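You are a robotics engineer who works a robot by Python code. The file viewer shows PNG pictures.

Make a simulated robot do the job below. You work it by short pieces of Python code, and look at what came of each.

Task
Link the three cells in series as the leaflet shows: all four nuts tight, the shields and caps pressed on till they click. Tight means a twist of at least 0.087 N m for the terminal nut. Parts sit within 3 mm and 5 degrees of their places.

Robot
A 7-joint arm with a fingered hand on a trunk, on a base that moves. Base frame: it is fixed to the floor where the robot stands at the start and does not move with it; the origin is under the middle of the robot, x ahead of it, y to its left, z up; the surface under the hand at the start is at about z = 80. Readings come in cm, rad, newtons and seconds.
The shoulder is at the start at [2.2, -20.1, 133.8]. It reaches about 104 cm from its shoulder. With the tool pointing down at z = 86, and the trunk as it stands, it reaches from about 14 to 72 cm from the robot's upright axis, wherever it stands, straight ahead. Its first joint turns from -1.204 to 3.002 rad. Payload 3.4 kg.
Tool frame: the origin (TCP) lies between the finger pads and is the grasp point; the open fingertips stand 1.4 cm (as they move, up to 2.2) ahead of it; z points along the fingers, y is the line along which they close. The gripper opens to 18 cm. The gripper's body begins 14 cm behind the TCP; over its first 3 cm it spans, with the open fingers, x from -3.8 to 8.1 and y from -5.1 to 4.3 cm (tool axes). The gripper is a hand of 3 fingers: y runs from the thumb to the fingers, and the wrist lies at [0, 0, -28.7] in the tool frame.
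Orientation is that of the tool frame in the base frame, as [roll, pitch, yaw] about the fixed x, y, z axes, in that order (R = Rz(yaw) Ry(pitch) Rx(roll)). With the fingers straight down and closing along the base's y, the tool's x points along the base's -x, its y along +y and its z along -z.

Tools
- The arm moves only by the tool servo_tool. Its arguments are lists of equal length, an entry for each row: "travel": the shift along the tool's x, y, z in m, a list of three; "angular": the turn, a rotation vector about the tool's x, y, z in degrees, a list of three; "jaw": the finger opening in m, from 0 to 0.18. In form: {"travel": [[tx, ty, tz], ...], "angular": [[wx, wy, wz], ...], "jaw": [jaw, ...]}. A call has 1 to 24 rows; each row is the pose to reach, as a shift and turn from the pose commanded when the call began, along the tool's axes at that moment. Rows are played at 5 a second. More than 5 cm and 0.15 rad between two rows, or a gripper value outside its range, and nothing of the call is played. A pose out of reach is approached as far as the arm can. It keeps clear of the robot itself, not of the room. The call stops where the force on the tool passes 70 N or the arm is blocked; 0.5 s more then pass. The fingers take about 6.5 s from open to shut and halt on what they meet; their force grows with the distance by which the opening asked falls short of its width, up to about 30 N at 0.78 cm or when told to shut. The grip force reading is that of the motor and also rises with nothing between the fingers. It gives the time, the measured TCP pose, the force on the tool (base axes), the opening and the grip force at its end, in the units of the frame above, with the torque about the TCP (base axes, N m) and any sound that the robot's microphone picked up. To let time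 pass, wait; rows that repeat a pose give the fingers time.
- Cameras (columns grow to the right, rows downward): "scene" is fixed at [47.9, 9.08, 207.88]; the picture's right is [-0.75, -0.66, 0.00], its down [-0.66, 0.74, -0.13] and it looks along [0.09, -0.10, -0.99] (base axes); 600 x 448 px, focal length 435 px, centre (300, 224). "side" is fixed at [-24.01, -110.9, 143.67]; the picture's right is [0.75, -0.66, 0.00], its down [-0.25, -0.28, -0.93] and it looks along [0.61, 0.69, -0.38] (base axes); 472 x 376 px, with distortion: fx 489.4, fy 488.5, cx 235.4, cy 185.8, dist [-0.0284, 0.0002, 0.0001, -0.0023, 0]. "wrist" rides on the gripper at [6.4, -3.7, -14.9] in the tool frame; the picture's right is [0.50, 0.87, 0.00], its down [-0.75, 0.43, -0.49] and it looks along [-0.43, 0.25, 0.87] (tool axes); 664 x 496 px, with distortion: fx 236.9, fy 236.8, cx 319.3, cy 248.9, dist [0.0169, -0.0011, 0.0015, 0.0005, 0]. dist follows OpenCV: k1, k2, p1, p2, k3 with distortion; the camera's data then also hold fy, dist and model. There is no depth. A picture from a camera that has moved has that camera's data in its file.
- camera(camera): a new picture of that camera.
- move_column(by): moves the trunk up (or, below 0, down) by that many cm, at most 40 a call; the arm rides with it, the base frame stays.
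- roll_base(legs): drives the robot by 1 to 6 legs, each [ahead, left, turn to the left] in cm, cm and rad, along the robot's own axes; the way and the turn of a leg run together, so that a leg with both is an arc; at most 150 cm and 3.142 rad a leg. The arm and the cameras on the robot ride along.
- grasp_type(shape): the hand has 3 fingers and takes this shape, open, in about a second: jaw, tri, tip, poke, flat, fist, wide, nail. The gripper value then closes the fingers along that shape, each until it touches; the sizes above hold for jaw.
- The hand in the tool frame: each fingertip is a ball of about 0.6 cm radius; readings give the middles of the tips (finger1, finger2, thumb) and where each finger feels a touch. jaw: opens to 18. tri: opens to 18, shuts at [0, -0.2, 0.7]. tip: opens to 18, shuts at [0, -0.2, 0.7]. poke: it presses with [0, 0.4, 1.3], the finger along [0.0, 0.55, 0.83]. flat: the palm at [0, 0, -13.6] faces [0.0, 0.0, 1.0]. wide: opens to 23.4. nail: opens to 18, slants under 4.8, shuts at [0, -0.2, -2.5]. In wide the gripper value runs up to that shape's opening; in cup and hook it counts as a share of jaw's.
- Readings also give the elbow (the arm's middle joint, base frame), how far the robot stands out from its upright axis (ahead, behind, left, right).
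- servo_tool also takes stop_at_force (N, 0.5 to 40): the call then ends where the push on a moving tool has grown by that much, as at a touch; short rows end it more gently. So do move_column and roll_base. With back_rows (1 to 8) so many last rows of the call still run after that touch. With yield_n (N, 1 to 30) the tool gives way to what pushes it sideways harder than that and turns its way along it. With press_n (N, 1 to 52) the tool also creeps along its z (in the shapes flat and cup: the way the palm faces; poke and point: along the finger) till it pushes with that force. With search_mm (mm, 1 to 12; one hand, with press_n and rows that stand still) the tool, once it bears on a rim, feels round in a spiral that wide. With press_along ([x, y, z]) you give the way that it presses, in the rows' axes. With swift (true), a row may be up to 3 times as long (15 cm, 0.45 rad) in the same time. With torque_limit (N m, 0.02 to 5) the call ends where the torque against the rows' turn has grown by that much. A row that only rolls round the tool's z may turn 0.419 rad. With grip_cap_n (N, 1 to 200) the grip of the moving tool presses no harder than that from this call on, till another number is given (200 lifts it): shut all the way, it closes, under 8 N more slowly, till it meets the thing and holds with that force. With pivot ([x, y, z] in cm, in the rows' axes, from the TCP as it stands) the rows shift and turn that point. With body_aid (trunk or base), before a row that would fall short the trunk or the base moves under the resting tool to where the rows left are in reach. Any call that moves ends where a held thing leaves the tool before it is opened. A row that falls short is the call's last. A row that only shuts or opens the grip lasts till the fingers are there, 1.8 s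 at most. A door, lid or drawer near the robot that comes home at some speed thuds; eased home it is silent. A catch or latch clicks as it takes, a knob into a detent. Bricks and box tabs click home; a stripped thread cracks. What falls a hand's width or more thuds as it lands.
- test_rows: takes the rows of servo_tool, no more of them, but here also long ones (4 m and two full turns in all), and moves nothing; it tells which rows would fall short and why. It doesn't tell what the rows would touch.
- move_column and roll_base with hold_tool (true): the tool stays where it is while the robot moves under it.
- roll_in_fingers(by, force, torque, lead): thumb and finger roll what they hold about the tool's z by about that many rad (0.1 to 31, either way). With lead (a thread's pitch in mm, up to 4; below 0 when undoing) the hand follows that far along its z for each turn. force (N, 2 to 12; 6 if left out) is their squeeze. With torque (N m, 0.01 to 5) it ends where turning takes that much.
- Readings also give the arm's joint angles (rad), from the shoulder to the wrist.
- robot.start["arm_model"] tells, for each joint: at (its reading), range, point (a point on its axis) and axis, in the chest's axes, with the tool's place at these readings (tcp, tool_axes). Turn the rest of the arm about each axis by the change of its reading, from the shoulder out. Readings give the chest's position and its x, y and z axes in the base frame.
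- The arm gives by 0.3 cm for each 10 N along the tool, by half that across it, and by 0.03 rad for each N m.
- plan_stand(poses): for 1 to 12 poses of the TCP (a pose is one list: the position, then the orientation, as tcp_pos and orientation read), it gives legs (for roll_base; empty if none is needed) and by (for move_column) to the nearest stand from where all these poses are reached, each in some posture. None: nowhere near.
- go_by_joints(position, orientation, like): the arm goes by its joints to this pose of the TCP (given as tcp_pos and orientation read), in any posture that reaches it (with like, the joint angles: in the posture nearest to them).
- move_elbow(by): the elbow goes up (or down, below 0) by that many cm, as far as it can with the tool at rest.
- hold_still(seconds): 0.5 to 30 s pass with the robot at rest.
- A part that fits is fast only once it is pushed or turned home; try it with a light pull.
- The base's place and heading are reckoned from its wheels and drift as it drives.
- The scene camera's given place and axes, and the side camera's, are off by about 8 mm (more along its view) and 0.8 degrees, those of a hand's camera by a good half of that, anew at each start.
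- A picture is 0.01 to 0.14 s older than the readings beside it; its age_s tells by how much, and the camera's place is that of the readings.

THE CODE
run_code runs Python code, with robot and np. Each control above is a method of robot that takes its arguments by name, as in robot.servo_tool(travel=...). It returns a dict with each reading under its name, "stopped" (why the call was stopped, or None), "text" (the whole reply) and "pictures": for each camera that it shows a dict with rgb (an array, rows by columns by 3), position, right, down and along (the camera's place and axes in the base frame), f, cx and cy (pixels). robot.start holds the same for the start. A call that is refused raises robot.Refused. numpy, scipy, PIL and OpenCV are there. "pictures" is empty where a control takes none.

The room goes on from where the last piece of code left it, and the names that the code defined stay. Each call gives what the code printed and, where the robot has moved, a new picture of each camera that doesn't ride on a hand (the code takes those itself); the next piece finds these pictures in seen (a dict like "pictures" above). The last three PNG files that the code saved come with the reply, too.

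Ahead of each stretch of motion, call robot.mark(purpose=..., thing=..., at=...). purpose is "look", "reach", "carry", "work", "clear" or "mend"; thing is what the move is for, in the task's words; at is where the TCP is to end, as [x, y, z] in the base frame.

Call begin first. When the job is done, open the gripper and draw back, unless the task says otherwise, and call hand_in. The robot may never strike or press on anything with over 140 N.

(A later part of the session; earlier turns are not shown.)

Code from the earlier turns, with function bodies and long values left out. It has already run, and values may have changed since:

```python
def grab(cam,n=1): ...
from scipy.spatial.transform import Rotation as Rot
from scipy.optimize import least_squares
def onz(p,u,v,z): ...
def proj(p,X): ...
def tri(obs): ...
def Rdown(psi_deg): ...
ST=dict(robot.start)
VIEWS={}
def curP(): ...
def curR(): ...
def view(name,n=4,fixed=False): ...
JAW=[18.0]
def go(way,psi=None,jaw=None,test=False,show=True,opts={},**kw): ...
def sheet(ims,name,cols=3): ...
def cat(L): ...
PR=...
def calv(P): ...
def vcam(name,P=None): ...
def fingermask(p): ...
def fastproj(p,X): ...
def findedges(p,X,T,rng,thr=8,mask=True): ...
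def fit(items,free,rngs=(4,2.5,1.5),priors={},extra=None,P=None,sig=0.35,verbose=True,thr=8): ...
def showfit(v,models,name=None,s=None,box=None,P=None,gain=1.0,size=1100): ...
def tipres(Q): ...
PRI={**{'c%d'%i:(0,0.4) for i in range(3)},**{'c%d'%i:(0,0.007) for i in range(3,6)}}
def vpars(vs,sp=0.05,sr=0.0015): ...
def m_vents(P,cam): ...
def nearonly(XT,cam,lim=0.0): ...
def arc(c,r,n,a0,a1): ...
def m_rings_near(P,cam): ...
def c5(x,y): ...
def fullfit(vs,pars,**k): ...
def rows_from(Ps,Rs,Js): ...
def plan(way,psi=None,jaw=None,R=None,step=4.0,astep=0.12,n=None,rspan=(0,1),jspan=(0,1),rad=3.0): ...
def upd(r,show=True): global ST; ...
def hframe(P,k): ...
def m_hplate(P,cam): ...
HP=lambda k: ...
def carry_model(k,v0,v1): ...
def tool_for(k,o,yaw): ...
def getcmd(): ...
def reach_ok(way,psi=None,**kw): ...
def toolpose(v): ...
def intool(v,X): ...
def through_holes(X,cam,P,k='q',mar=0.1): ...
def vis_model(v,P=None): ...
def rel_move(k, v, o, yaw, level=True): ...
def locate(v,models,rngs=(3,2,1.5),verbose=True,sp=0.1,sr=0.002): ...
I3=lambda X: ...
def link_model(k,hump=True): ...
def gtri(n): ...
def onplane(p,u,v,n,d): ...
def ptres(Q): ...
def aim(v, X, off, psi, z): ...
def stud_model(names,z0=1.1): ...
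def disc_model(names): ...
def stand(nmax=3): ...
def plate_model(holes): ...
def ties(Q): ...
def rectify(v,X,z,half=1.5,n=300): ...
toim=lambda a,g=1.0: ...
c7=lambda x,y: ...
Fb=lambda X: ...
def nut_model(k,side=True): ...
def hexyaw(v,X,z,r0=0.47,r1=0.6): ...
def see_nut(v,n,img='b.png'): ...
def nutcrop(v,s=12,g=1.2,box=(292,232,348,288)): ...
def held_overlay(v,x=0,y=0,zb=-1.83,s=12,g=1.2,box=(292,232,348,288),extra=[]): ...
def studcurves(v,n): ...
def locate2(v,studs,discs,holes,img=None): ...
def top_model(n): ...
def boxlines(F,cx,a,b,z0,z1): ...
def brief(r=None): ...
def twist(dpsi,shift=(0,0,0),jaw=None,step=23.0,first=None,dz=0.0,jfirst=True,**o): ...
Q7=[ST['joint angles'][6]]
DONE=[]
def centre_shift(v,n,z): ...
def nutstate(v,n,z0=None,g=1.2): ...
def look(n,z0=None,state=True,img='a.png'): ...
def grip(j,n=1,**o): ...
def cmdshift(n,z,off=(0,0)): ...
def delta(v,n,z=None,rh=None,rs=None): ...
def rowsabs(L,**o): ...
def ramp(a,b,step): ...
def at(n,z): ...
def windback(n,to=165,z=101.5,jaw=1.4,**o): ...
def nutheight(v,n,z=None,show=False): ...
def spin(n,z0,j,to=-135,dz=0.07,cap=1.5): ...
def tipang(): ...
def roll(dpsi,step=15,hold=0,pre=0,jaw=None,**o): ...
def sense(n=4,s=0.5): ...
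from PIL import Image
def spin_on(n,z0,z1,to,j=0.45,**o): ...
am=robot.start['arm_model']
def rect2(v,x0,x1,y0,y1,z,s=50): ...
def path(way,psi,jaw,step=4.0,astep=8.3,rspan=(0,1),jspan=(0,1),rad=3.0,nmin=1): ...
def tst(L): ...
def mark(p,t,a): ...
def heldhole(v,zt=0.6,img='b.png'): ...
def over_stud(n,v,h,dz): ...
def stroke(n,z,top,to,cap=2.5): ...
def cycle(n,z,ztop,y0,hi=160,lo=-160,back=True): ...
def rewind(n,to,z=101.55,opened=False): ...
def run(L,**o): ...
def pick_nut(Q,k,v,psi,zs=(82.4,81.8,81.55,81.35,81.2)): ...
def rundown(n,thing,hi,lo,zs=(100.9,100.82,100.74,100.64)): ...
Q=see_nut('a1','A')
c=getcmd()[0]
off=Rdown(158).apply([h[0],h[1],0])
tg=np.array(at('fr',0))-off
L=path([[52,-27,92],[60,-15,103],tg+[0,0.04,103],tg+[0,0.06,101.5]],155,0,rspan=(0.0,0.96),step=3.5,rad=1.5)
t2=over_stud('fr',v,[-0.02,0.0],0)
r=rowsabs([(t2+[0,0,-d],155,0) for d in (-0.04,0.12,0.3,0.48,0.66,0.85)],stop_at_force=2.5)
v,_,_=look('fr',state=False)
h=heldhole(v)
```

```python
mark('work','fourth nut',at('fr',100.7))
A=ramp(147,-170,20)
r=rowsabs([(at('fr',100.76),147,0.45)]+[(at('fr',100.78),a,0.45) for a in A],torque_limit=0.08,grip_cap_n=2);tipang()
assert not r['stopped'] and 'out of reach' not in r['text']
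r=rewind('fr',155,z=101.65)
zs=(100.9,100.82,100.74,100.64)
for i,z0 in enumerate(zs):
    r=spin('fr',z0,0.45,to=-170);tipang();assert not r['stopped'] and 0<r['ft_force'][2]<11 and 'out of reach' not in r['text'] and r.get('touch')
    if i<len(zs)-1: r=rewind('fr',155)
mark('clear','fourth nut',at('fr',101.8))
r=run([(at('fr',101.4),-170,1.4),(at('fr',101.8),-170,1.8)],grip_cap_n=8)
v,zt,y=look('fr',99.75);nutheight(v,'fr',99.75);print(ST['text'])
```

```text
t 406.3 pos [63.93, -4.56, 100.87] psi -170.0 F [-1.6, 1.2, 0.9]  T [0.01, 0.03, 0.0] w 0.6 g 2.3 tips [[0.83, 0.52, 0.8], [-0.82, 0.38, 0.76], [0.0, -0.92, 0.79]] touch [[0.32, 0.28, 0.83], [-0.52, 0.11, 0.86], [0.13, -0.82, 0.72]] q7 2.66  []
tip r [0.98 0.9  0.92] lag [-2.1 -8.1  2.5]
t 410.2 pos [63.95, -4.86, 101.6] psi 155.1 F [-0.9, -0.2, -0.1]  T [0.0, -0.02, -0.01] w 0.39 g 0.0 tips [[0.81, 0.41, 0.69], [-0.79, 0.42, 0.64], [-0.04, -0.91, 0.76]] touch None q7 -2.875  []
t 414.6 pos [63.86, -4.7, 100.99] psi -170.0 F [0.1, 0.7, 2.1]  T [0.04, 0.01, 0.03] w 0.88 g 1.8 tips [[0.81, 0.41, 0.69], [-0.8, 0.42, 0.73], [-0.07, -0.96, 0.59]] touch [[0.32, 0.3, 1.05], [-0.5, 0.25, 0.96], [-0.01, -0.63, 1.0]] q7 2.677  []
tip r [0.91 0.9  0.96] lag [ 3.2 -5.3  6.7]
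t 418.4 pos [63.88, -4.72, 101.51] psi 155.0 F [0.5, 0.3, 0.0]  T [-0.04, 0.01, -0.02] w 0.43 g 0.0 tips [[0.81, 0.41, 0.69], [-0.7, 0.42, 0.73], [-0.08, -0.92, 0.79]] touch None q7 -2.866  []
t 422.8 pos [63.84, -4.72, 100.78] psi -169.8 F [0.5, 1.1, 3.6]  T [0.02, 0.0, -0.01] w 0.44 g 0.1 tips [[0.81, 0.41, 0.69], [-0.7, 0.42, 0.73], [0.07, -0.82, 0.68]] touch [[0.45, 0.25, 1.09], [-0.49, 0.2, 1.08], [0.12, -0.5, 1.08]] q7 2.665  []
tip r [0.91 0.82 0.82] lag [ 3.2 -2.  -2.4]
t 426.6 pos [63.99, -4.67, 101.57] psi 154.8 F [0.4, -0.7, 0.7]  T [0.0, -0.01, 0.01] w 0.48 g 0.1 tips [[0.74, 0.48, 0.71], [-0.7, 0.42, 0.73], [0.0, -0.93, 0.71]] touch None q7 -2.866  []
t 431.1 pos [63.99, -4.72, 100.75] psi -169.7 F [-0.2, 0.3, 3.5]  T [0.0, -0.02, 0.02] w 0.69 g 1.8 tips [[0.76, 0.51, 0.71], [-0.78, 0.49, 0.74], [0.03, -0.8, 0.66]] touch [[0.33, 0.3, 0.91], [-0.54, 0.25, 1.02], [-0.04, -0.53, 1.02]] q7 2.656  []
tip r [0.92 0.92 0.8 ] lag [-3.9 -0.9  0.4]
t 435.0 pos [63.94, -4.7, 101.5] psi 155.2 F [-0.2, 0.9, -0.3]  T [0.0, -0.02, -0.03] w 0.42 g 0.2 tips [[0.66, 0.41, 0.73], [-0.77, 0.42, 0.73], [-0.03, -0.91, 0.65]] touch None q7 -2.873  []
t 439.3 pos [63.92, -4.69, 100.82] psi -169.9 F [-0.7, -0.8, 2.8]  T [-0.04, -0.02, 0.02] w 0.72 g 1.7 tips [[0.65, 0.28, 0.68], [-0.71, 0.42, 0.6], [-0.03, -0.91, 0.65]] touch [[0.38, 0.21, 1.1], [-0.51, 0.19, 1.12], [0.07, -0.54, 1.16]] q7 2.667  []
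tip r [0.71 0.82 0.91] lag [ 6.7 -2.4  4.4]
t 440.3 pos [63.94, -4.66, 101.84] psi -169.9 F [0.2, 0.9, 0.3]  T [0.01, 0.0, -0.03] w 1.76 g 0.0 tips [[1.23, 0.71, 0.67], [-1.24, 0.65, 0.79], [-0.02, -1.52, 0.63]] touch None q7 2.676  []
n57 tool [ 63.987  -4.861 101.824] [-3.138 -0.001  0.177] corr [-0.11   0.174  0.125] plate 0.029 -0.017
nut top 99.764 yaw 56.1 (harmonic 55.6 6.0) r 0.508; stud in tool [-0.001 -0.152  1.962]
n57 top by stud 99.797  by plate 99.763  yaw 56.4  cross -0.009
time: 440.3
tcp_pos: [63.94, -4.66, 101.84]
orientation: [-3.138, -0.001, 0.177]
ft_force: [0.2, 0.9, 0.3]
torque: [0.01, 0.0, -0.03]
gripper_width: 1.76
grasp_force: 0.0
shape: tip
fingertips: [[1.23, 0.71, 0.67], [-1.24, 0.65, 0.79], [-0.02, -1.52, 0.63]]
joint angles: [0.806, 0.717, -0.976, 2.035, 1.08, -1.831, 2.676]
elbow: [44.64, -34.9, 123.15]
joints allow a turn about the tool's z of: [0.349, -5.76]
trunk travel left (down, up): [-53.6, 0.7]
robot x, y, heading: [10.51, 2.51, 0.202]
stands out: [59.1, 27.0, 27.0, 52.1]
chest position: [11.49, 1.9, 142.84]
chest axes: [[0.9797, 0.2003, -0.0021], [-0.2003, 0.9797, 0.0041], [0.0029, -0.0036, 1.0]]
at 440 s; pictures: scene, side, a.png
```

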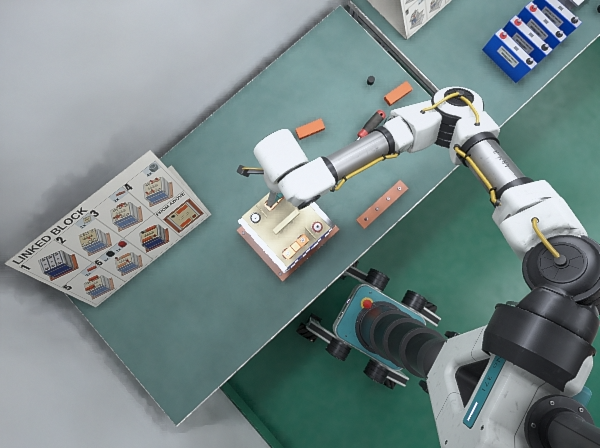

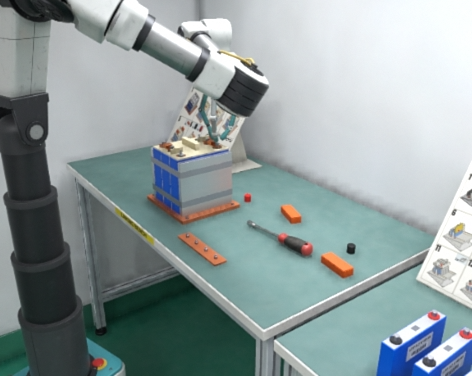

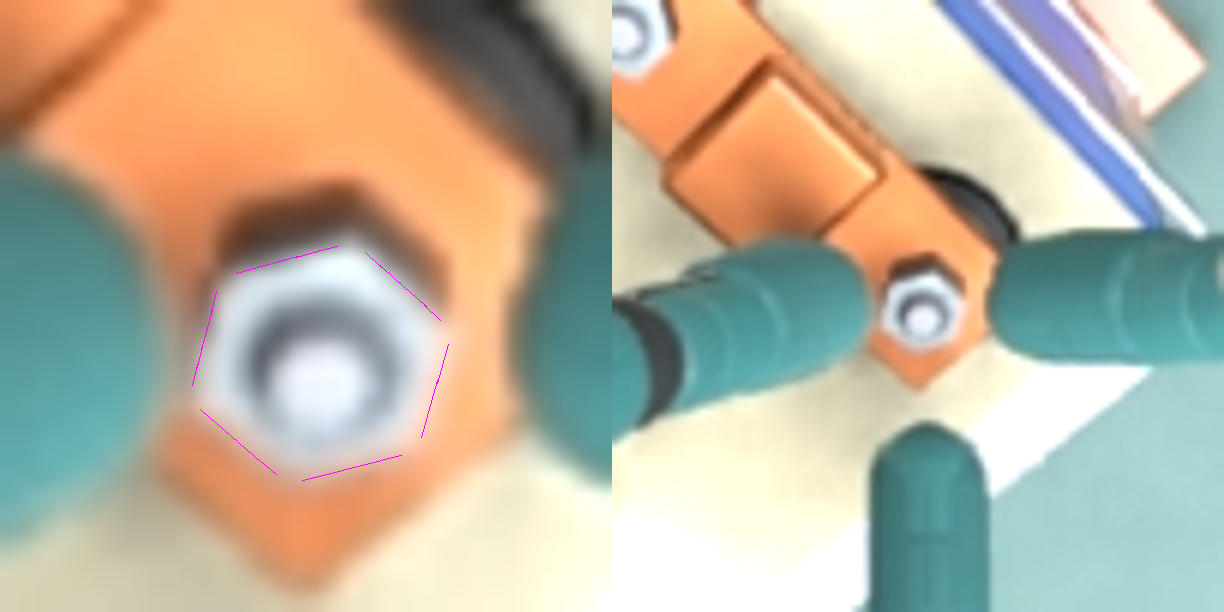

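```python
DONE.append('fr');NYAW=dict(nl=32,nm=7.6,fm=20,fr=56)
PR.update(Dx=61.1,Dy=-21.4,Dz=81.5,Ex=60.95,Ey=-41.4,Ez=81.55,Drs=0.68,Drf=0.3,Drc=1.28,Drh=1.55,DL=23.0)
def daxis(P):
    S=np.array([P['Dx'],P['Dy'],P['Dz']]);d=np.array([P['Ex'],P['Ey'],P['Ez']])-S;return S,d/np.linalg.norm(d)
def drv_model(parts='sfche'):
    def m(P,cam):
        S,d=daxis(P);X=[];T=[]
        for key,ss,rk in (('s',np.linspace(0.3,1.9,5),'Drs'),('f',np.linspace(4,11.5,10),'Drf'),('c',np.linspace(13.3,14.3,3),'Drc'),('h',np.linspace(17.8,21.3,9),'Drh')):
            if key not in parts: continue
            for s_ in ss:
                c=S+d*s_;w=cam-c;w=w-d*(w@d);D=np.linalg.norm(w);w/=D;n=np.cross(d,w);k=min(0.95,P[rk]/D)
                for sg in(1,-1): X.append(c+P[rk]*(k*w+sg*np.sqrt(1-k*k)*n));T.append(d)
        if 'e' in parts:
            w=cam-S;w=w-d*(w@d);w/=np.linalg.norm(w);n=np.cross(d,w);sg=1 if (cam-daxis(PR)[0])@daxis(PR)[1]>0 else -1
            for a in np.radians(np.linspace(-60,60,9)): X.append(S+P['Drs']*(sg*np.cos(a)*w+np.sin(a)*n));T.append(-sg*np.sin(a)*w+np.cos(a)*n)
        return np.array(X),np.array(T)
    m.__name__='drv';return m
DM=drv_model()
vs=['w1','w2','a1','a2','w29','w0']
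sv={v:fingermask(VIEWS[v]).copy() for v in vs}
for v in vs: VIEWS[v]['fm']=np.zeros_like(sv[v])
ex=lambda Q:[(np.linalg.norm([Q['Ex']-Q['Dx'],Q['Ey']-Q['Dy'],Q['Ez']-Q['Dz']])-20)/0.01]
fit([(v,DM) for v in vs],['Dx','Dy','Dz','Ex','Ey','Ez','Drs','Drf','Drc','Drh']+vpars(['a1','a2']),rngs=(2.5,1.8,1.2),priors=PRI,extra=ex)
for v in vs: VIEWS[v]['fm']=sv[v]
sheet([showfit(v,[DM],size=700) for v in vs[:4]],'a.png',2)
DRV0={k:PR[k] for k in ['Dx','Dy','Dz','Ex','Ey','Ez']}
sheet([rect2(v,54,80,-62,-18,82.5,s=28) for v in ('w1',)],'b.png',1)
```

```text
Dx=61.138(0.015) Dy=-21.439(0.020) Dz=80.977(0.030) Ex=60.897(0.013) Ey=-41.435(0.022) Ez=81.300(0.034) Drs=0.397(0.010) Drf=0.124(0.007) Drc=1.230(0.012) Drh=1.644(0.007) a1_0=-0.012(0.037) a1_1=-0.061(0.036) a1_2=0.069(0.046) a1_3=0.002(0.001) a1_4=-0.000(0.001) a1_5=-0.000(0.001) a2_0=0.014(0.037) a2_1=-0.196(0.036) a2_2=0.082(0.046) a2_3=0.005(0.001) a2_4=0.001(0.001) a2_5=0.000(0.001)
[('w1', 'drv', 63, 0.45), ('w2', 'drv', 61, 0.29), ('a1', 'drv', 55, 0.4), ('a2', 'drv', 46, 0.26), ('w29', 'drv', 63, 0.26), ('w0', 'drv', 62, 0.38)]
at 440 s; pictures: a.png, b.png
```

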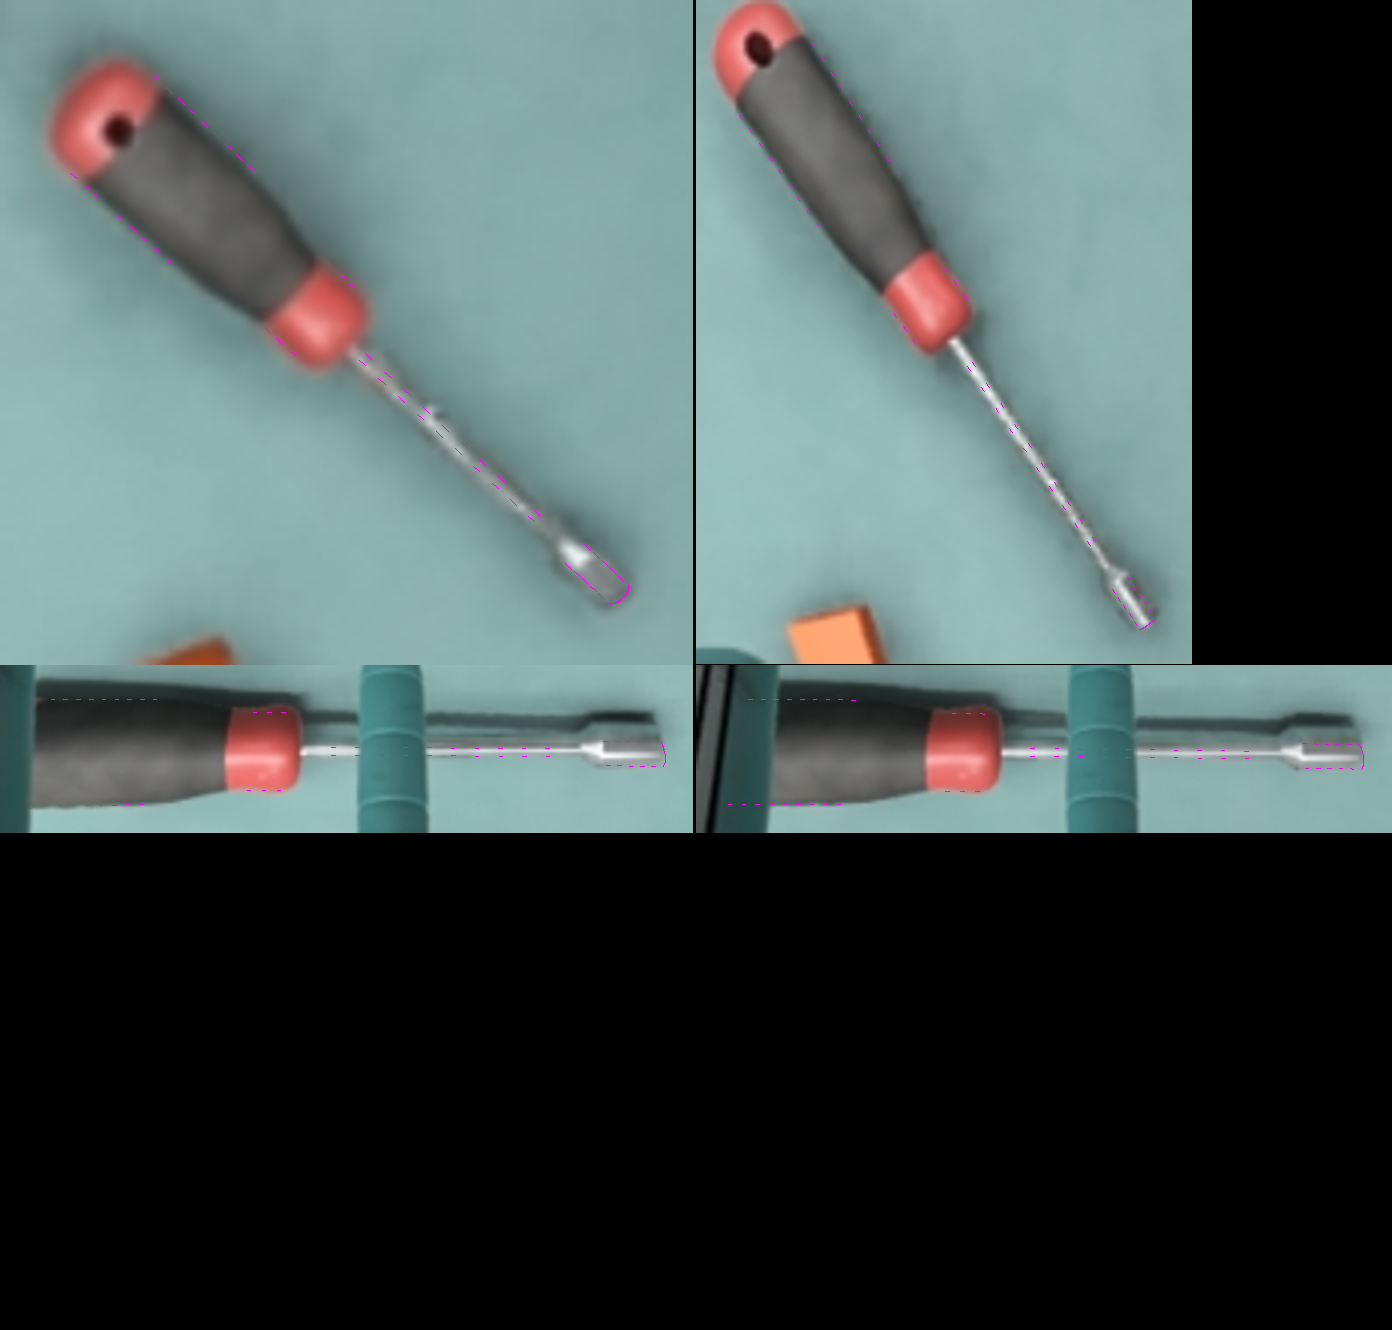

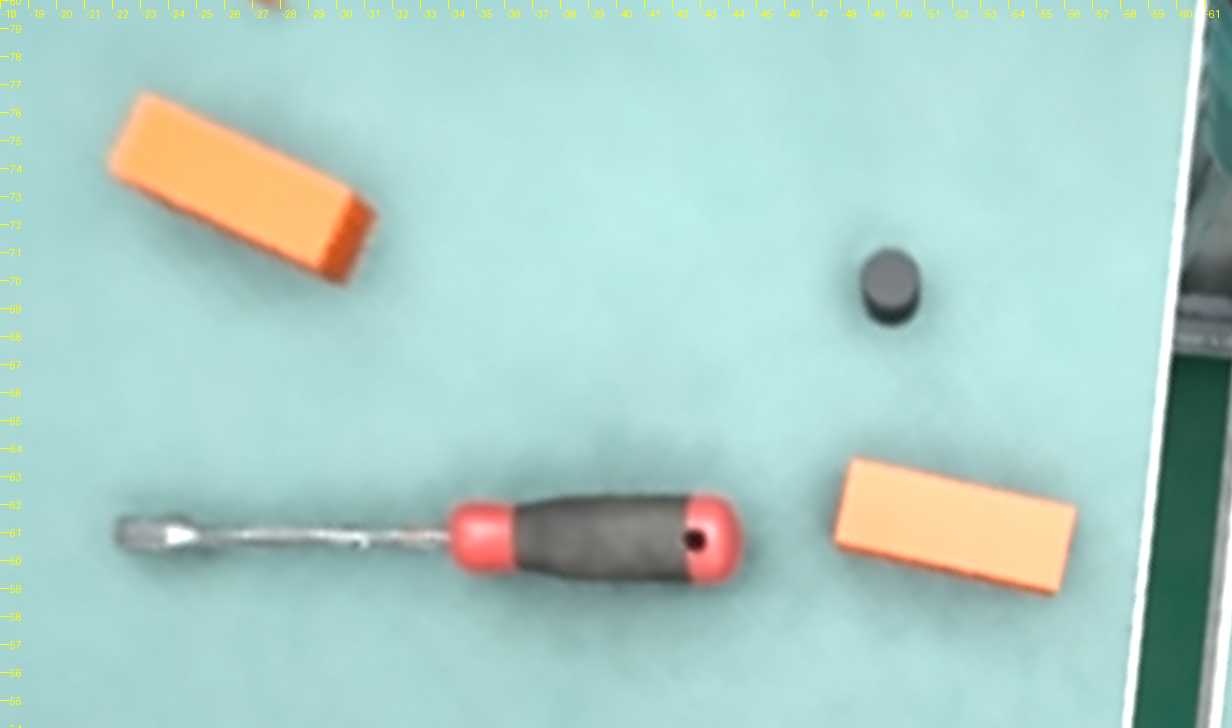

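```python
from PIL import ImageDraw
def gcrop(v,X,hw,hh,s,g=1.2):
    p=VIEWS[v];u=np.round(proj(vcam(v),X)[0]).astype(int);x0,y0=u[0]-hw,u[1]-hh
    im=Image.fromarray(np.clip(p['rgb']*g,0,255).astype(np.uint8)).crop((x0,y0,x0+2*hw,y0+2*hh)).resize((2*hw*s,2*hh*s),Image.BICUBIC);d=ImageDraw.Draw(im)
    for x in range(x0,x0+2*hw):
        if x%5==0: d.line([((x-x0+.5)*s,0),((x-x0+.5)*s,6)],fill='yellow')
        if x%10==0: d.text(((x-x0+.5)*s+2,6),str(x),fill='yellow')
    for y in range(y0,y0+2*hh):
        if y%5==0: d.line([(0,(y-y0+.5)*s),(6,(y-y0+.5)*s)],fill='yellow')
        if y%10==0: d.text((8,(y-y0+.5)*s-5),str(y),fill='yellow')
    d.text((40,2*hh*s-14),'%s x0=%d y0=%d s=%d'%(v,x0,y0,s),fill='red');return im
sheet([gcrop(v,[61.1,-22.5,81.3],20,20,11) for v in ('w1','w2','a1','a2','w29','b2')],'a.png',3)
sheet([gcrop(v,[60.95,-39,81.3],46,46,5) for v in ('w1','w2','a1','w0','w29','b2')],'b.png',3)
```

```text
at 440 s; pictures: a.png, b.png
```

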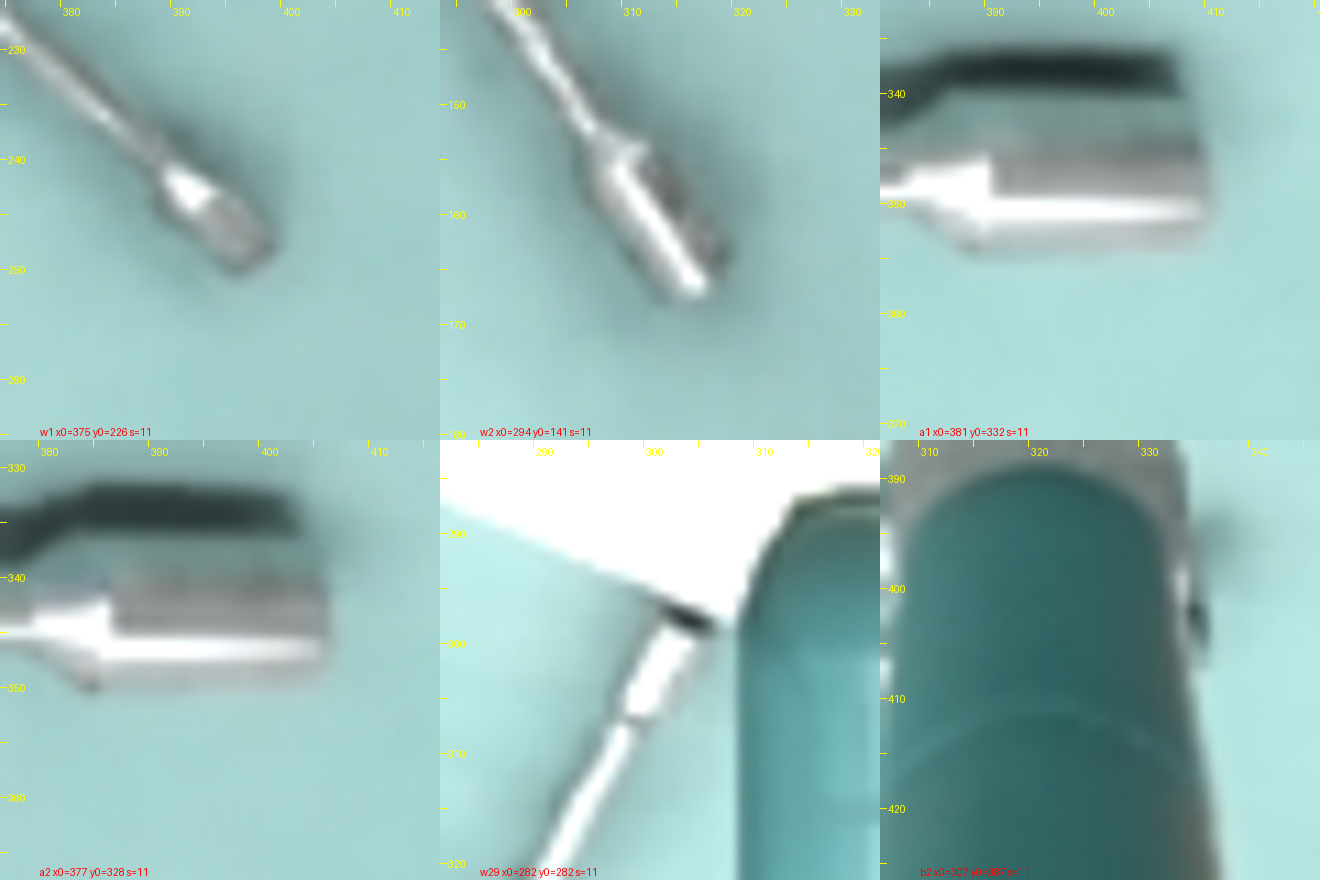

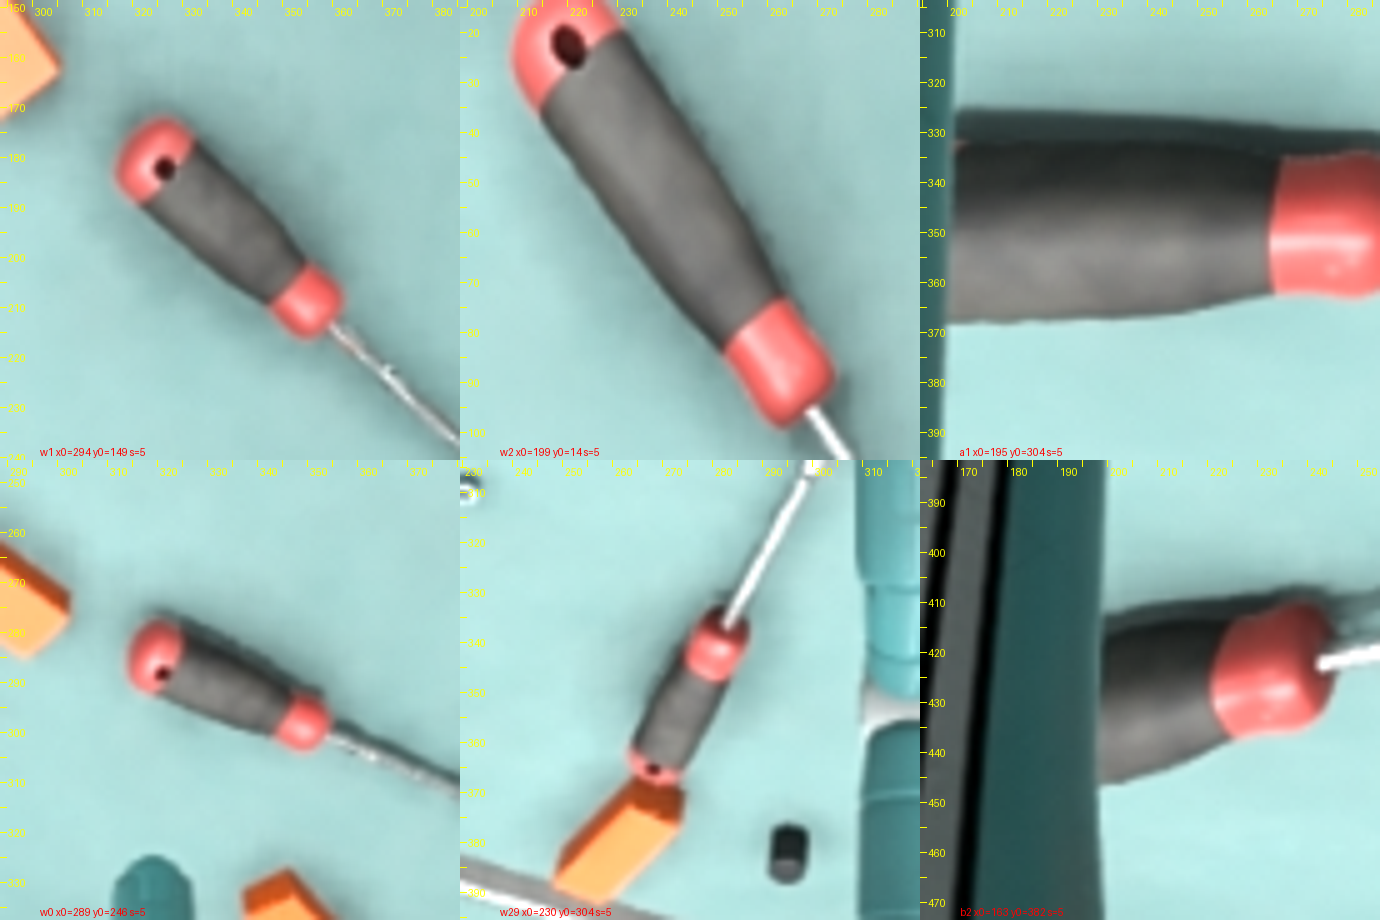

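```python
T3=lambda *o:tri([(vcam(v),u,w) for v,u,w in o])
print('socket',T3(('w1',397.7,248.7),('w2',316.9,166.4),('a1',409.9,349.0),('w29',304.0,297.7)))
print('junction',T3(('w2',268.5,94.9),('w29',282.9,336.9),('b2',241.1,422.5),('w0',354.1,300.1)))
print('hole',T3(('w1',326.5,182.1),('w2',220.3,22.7),('w0',321.1,288.3),('w29',268.3,365.3)))
AX=np.array(am['axis']);PT=np.array(am['point']);Q0=np.array(am['at']);RNG=np.array(am['range'])
def fk(q,dz=0,full=False):
    R=np.eye(3);t=np.zeros(3);pts=[]
    for a,p,d in zip(AX,PT,np.array(q)-Q0):
        pts.append(R@p+t);Ri=Rot.from_rotvec(a/np.linalg.norm(a)*d).as_matrix();t=t+R@(p-Ri@p);R=R@Ri
    C=np.array(ST['chest axes']).T;c=np.array(ST['chest position'])+[0,0,dz]
    P=C@(R@np.array(am['tcp'])+t)+c;Rt=C@R@np.array(am['tool_axes']).T
    return (P,Rt,np.array(pts)@C.T+c) if full else (P,Rt)
P,Rt,pts=fk(ST['joint angles'],full=True);print(P,ST['tcp_pos'],np.degrees((Rot.from_matrix(Rt)*curR().inv()).as_rotvec()));print(pts.round(1))
def ik(P,R,q0,dz=0,w=0.02):
    def f(q):
        p,r=fk(q,dz);return np.r_[p-P,30*(Rot.from_matrix(r)*R.inv()).as_rotvec(),w*(q-q0)*10,0.3*np.maximum(0,np.abs(q-RNG.mean(1))-(np.diff(RNG)[:,0]/2-0.2))*10]
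    s=least_squares(f,np.clip(q0,RNG[:,0]+1e-3,RNG[:,1]-1e-3),bounds=(RNG[:,0],RNG[:,1]));return s.x,np.linalg.norm(s.fun[:6])
for n in ('nl','nm','fm','fr'):
    q,e=ik(np.array(at(n,119.5)),Rdown(0),np.array([1.3,1.0,-1.4,2.1,1.4,-1.7,0]));print(n,q.round(2),round(e,2),fk(q,full=True)[2][3].round(1))
```

```text
socket (array([ 61.146, -21.413,  80.929]), [0.108, 0.099, 0.089, 0.081])
junction (array([ 60.784, -33.959,  81.482]), [0.165, 0.073, 0.127, 0.202])
hole (array([ 60.569, -43.062,  82.934]), [0.15, 0.031, 0.15, 0.069])
[ 63.732  -4.18  101.885] [63.94, -4.66, 101.84] [-0.314 -0.036  0.004]
[[ 15.6  -9.2 142.9]
 [ 17.1 -16.6 142.9]
 [ 24.8 -22.8 136.9]
 [ 44.7 -34.7 123. ]
 [ 50.7 -24.6 124.4]
 [ 63.7  -4.1 130.6]
 [ 63.7  -4.1 125.1]]
nl [ 1.48  0.63 -1.31  2.29  1.65 -1.77  0.29] 0.0 [ 53.4 -29.6 140.8]
nm [ 1.5   0.77 -1.31  2.38  1.68 -1.75  0.24] 0.03 [ 51.2 -34.7 141.6]
fm [ 1.46  0.73 -1.3   2.03  1.59 -1.79 -0.08] 0.0 [ 51.8 -33.5 140.6]
fr [ 1.45  0.86 -1.28  2.1   1.61 -1.78 -0.14] 0.0 [ 49.4 -37.7 140.7]
at 440 s; pictures: none, as the robot has not moved
```

```python
def Rtilt(th,yaw=-1.0,psi=180): return Rot.from_euler('z',yaw,degrees=True)*Rot.from_euler('x',th,degrees=True)*Rdown(psi)
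G=np.array([60.8,-41.0,81.65])
rng=np.random.default_rng(0)
for dz in(-10,-15,-20,-28):
    R=Rtilt(60);P=G-R.apply([0,0,0.7]);S=[]
    for i in range(14):
        q0=np.array(ST['joint angles'])+rng.normal(0,0.5,7);q0[6]=rng.choice([-2.3,2.3]);q,e=ik(P,R,q0,dz,w=0.005)
        if e<0.1 and not any(np.abs(q-s).max()<0.25 for s in S): S.append(q);print(dz,q.round(2),'elbow',fk(q,dz,True)[2][3].round(0),'wrist',fk(q,dz,True)[2][5].round(0))
sc=grab('scene',2);sd=grab('side',2)
for u in[(407,38),(368,0),(455,0)]: print(onz(sc,u[0],u[1],80))
for u in[(431,268),(471,290)]: print(onz(sd,u[0],u[1],80))
Image.fromarray(VIEWS['w1']['rgb'].astype(np.uint8)).resize((996,744),Image.LANCZOS).save('a.png')
```

```text
-10 [ 0.61  0.95 -0.45  0.37  2.   -1.83  0.94] elbow [ 39. -43. 115.] wrist [ 60. -66.  96.]
-15 [ 0.67  1.18 -1.61  0.53 -0.13  1.67 -2.5 ] elbow [ 35. -48. 114.] wrist [ 60. -66.  96.]
-15 [ 0.45  1.16 -0.6   0.76  2.36 -1.69  1.1 ] elbow [ 34. -49. 114.] wrist [ 60. -66.  96.]
-15 [ 0.27  1.03 -0.06  0.82  2.   -1.81  1.21] elbow [ 32. -47. 110.] wrist [ 60. -66.  96.]
-15 [ 0.89  1.19 -2.1   0.6   0.14  1.64 -2.58] elbow [ 36. -48. 116.] wrist [ 60. -66.  96.]
-15 [ 1.02  1.18 -2.37  0.64  0.29  1.63 -2.63] elbow [ 37. -48. 117.] wrist [ 60. -66.  96.]
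-15 [ 0.33  1.11 -0.32  0.8   2.18 -1.74  1.16] elbow [ 33. -48. 112.] wrist [ 60. -66.  96.]
-20 [ 0.5   1.31 -0.77  0.92  2.54 -1.62  1.14] elbow [ 32. -51. 114.] wrist [ 60. -66.  96.]
-20 [ 0.14  1.09  0.08  1.    2.06 -1.81  1.35] elbow [ 29. -49. 106.] wrist [ 60. -66.  96.]
-20 [ 0.33  1.27 -0.48  0.95  2.42 -1.65  1.2 ] elbow [ 31. -51. 112.] wrist [ 60. -66.  96.]
-20 [ 0.66  1.31 -1.46  0.73 -0.24  1.62 -2.4 ] elbow [ 32. -51. 113.] wrist [ 60. -66.  96.]
-20 [ 0.74  1.34 -1.14  0.9   2.66 -1.6   1.08] elbow [ 33. -51. 115.] wrist [ 60. -66.  96.]
-20 [ 1.08  1.32 -2.13  0.79  0.02  1.59 -2.51] elbow [ 34. -50. 116.] wrist [ 60. -66.  96.]
-28 [-0.01  1.19  0.25  1.17  2.18 -1.81  1.5 ] elbow [ 27. -51. 101.] wrist [ 60. -66.  96.]
-28 [ 0.75  1.48 -1.04  1.09  2.66 -1.6   1.22] elbow [ 30. -53. 112.] wrist [ 60. -66.  96.]
-28 [ 0.36  1.46 -0.58  1.1   2.59 -1.62  1.27] elbow [ 29. -53. 110.] wrist [ 60. -66.  96.]
[ 73.058 -69.985  80.   ]
[ 90.595 -71.706  80.   ]
[ 69.893 -90.051  80.   ]
[ 79.765 -66.244  80.   ]
[ 77.763 -77.11   80.   ]
at 440 s; pictures: a.png
```

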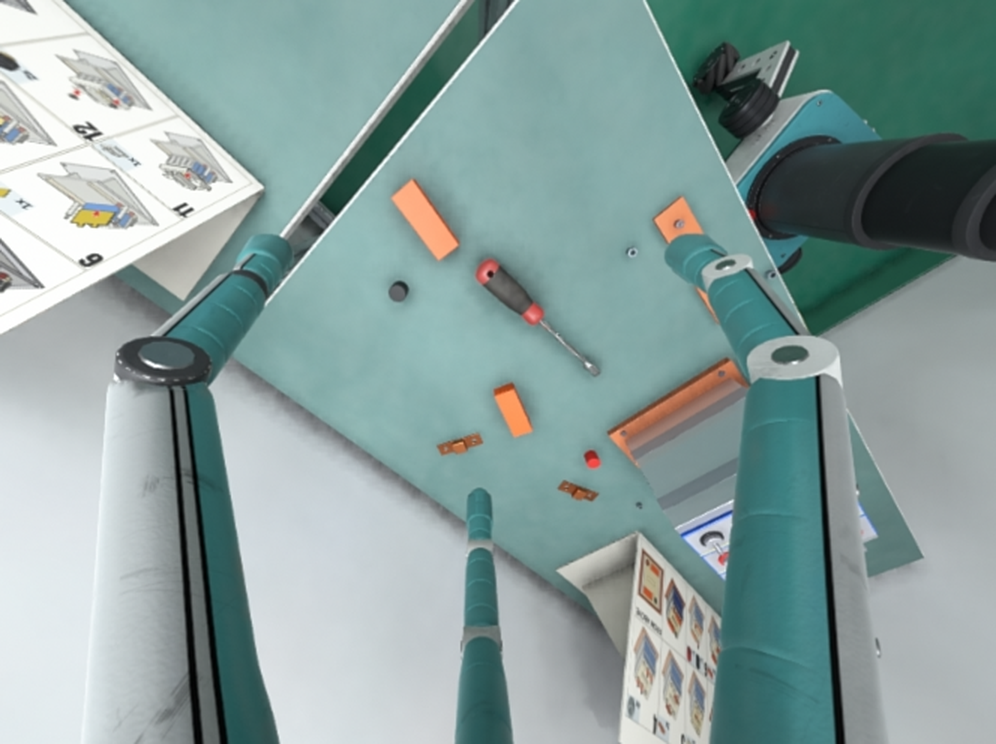

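```python
Rg=Rtilt(60)
way=[[63.5,-7,103],[60.8,-41.6,102]]
go(way,R=Rg,jaw=4.8,test=True,rspan=(0.15,1))
mark('reach','nut driver',[60.8,-41.4,82.3])
r=go(way,R=Rg,jaw=4.8,rspan=(0.15,1),jspan=(0.1,0.7),show=False,opts=dict(grip_cap_n=8));print(r['text'])
assert not r['stopped'] and 'out of reach' not in r['text']
view('v1')
r=robot.move_column(by=-16);upd(r,False);print(r['text'])
view('v2')
Image.fromarray(VIEWS['v2']['rgb'].astype(np.uint8)).resize((1328,992),Image.LANCZOS).save('a.png')
```

```text
13 rows: every row is in reach
fingertips at the last pose, as now bent (base frame): [[62.1, -41.4, 101.0], [59.5, -41.3, 101.0], [60.8, -40.3, 102.9]]
time: 444.2
tcp_pos: [60.86, -41.71, 101.85]
orientation: [-2.092, 0.004, -0.021]
ft_force: [0.0, 0.3, 0.7]
torque: [0.0, 0.04, 0.03]
gripper_width: 4.75
grasp_force: 0.0
shape: tip
fingertips: [[2.61, 1.51, 0.75], [-2.54, 1.43, 0.75], [-0.01, -2.97, 0.63]]
joint angles: [0.286, 1.306, -0.48, 1.012, 2.45, -1.609, 1.213]
elbow: [30.19, -51.5, 132.62]
joints allow a turn about the tool's z of: [1.92, -4.363]
trunk travel left (down, up): [-53.6, 0.7]
robot x, y, heading: [10.51, 2.52, 0.202]
stands out: [45.5, 27.3, 27.0, 83.5]
chest position: [11.34, 1.47, 142.86]
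chest axes: [[0.9797, 0.2003, -0.0011], [-0.2003, 0.9797, 0.0072], [0.0025, -0.0069, 1.0]]
time: 446.7
tcp_pos: [60.81, -41.55, 86.13]
orientation: [-2.092, 0.003, -0.021]
ft_force: [0.2, -0.4, -0.6]
torque: [-0.02, -0.01, 0.0]
gripper_width: 4.75
grasp_force: 0.2
shape: tip
fingertips: [[2.61, 1.51, 0.75], [-2.54, 1.43, 0.75], [-0.01, -2.97, 0.63]]
joint angles: [0.094, 1.225, -0.094, 1.066, 2.283, -1.672, 1.299]
elbow: [28.92, -51.07, 113.66]
trunk travel left (down, up): [-37.6, 16.7]
robot x, y, heading: [10.51, 2.51, 0.202]
stands out: [45.5, 27.3, 27.0, 83.4]
chest position: [12.02, 1.77, 126.94]
chest axes: [[0.9794, 0.2005, -0.0253], [-0.2003, 0.9797, 0.0071], [0.0262, -0.0019, 0.9997]]
at 447 s; pictures: scene, side, a.png
```

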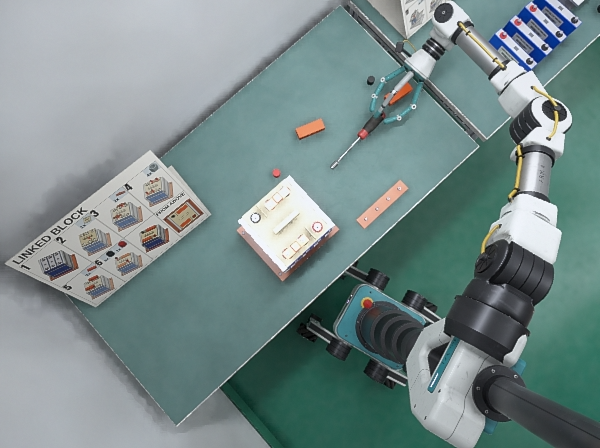

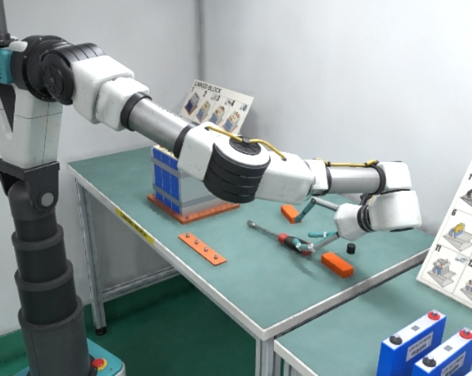

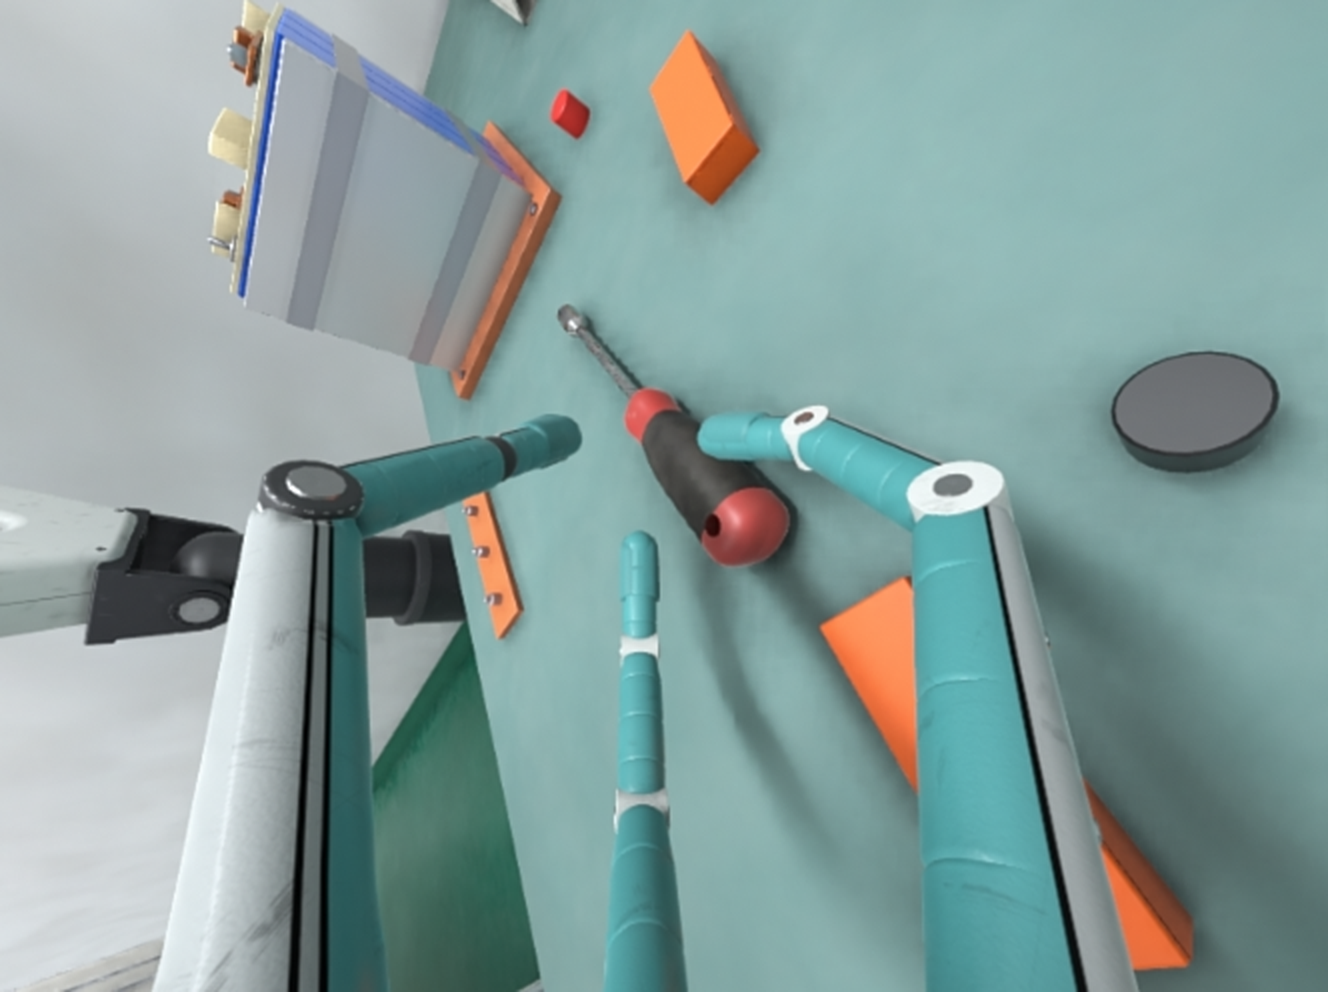

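```python
PR.update(Dx=61.14,Dy=-21.42,Dz=80.9,Ex=60.8,Ey=-41.41,Ez=81.55,Drs=0.68,Drf=0.3,Drc=1.26,Drh=1.58)
HM=drv_model('ch')
Q=dict(PR);fit([(v,HM) for v in ('v1','v2','w1','w2')],['Ex','Ez','Drc','Drh'],P=Q,rngs=(3,2,1.3))
Q1=dict(Q);fit([(v,HM) for v in ('v2',)],['Ex'],P=Q1,rngs=(2,1.3))
print('hole',T3(('v2',711/2-.25,525/2-.25),('w1',326.5,182.1),('w2',220.3,22.7)),onz(vcam('v2'),711/2-.25,525/2-.25,83.0))
sheet([showfit(v,[DM],size=700,P=Q) for v in ('v1','v2')],'a.png',2);print(toolpose('v2')[0],getcmd()[0])
```

```text
Ex=60.859(0.008) Ez=81.717(0.026) Drc=1.220(0.014) Drh=1.596(0.009)
[('v1', 'drv', 12, 0.52), ('v2', 'drv', 16, 0.22), ('w1', 'drv', 24, 0.15), ('w2', 'drv', 24, 0.14)]
Ex=60.872(0.011)
[('v2', 'drv', 16, 0.21)]
hole (array([ 60.591, -42.911,  83.247]), [0.087, 0.066, 0.036]) [ 60.517 -42.662  83.   ]
[ 60.883 -41.509  86.083] [ 60.769 -41.619  85.946]
at 447 s; pictures: scene, side, a.png
```

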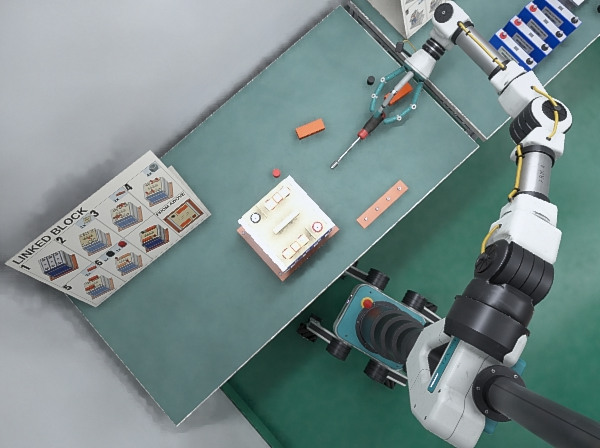

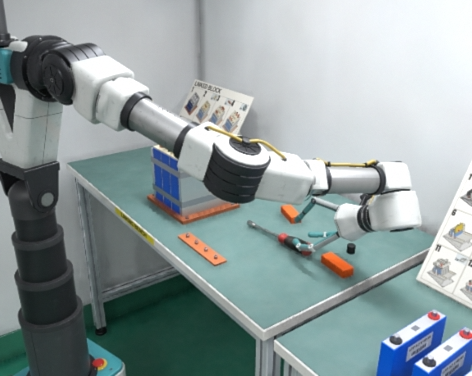

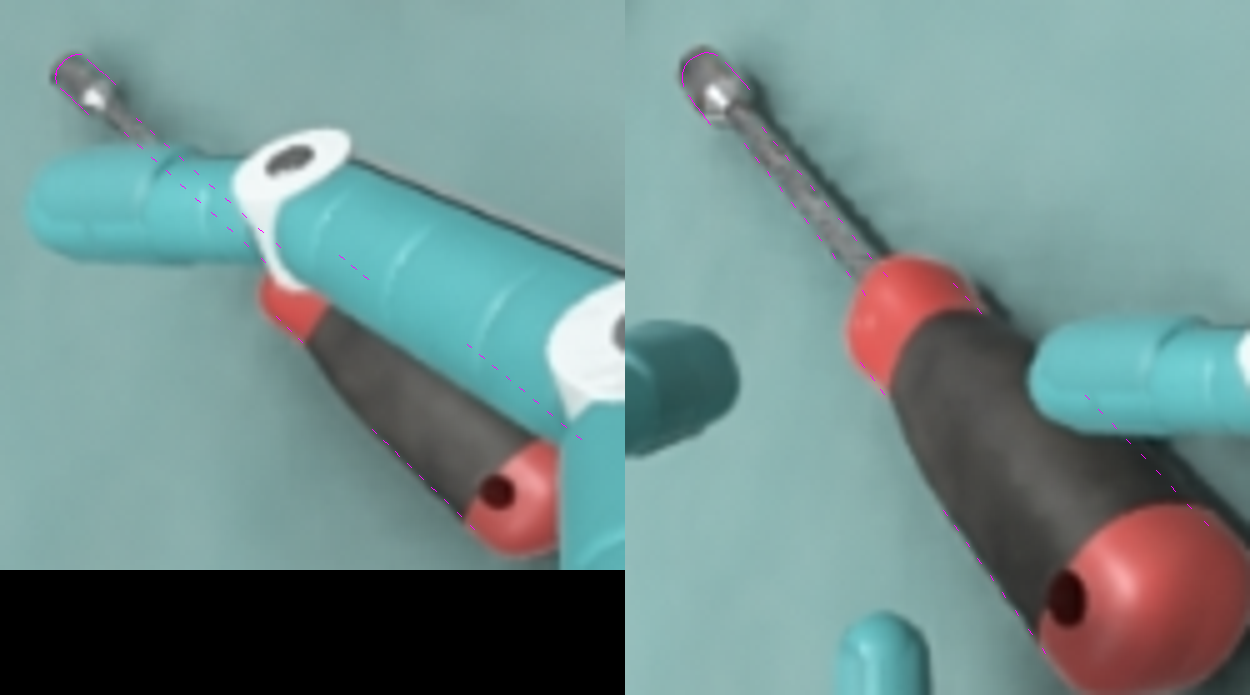

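```python
def rowsR(L,**o):
    c0=getcmd()[0];rows=rows_from([curP()+np.array(p,float)-c0 for p,_,_ in L],[a for _,a,_ in L],[j for _,_,j in L])
    r=robot.servo_tool(**rows,**o);JAW[0]=L[-1][2];upd(r,False);Q7[0]=ST['joint angles'][6];brief()
    for l in r['text'].split('\n'):
        if 'out of reach' in l: print(l)
    return r
r=rowsR([([60.8,-41.48,z],Rg,4.8) for z in (85,83.9,83.0,82.5,82.28)],stop_at_force=3)
view('v3');print(toolpose('v3')[0])
assert ST['tcp_pos'][2]<82.7
r=grip(0,n=2,grip_cap_n=2.5)
view('v4')
sheet([showfit(v,[DM],P=Q,box=(200,90,440,320),s=3) for v in ('v3','v4')],'a.png',2)
```

```text
t 448.9 pos [60.86, -41.57, 82.3] psi 178.6 F [-1.1, 0.0, 0.6]  T [0.0, 0.0, 0.01] w 4.75 g 0.0 tips [[2.61, 1.51, 0.75], [-2.54, 1.43, 0.75], [-0.01, -2.97, 0.63]] touch [[3.33, 2.3, 0.59], [-3.31, 2.3, 0.71], None] q7 1.244  []
[ 60.823 -41.575  82.337]
t 450.6 pos [60.89, -41.39, 82.33] psi 178.5 F [1.0, -0.5, 1.0] [0.01, 0.37, 0.37] T [0.03, -0.02, 0.0] w 2.8 g 2.7 tips [[2.02, 1.22, 0.7], [-1.95, 1.16, 0.68], [0.01, -1.79, 0.77]] touch [[1.53, 0.92, 0.7], [-1.52, 1.0, 0.69], [-0.01, -1.32, 0.93]] q7 1.244  []
at 451 s; pictures: scene, side, a.png
```

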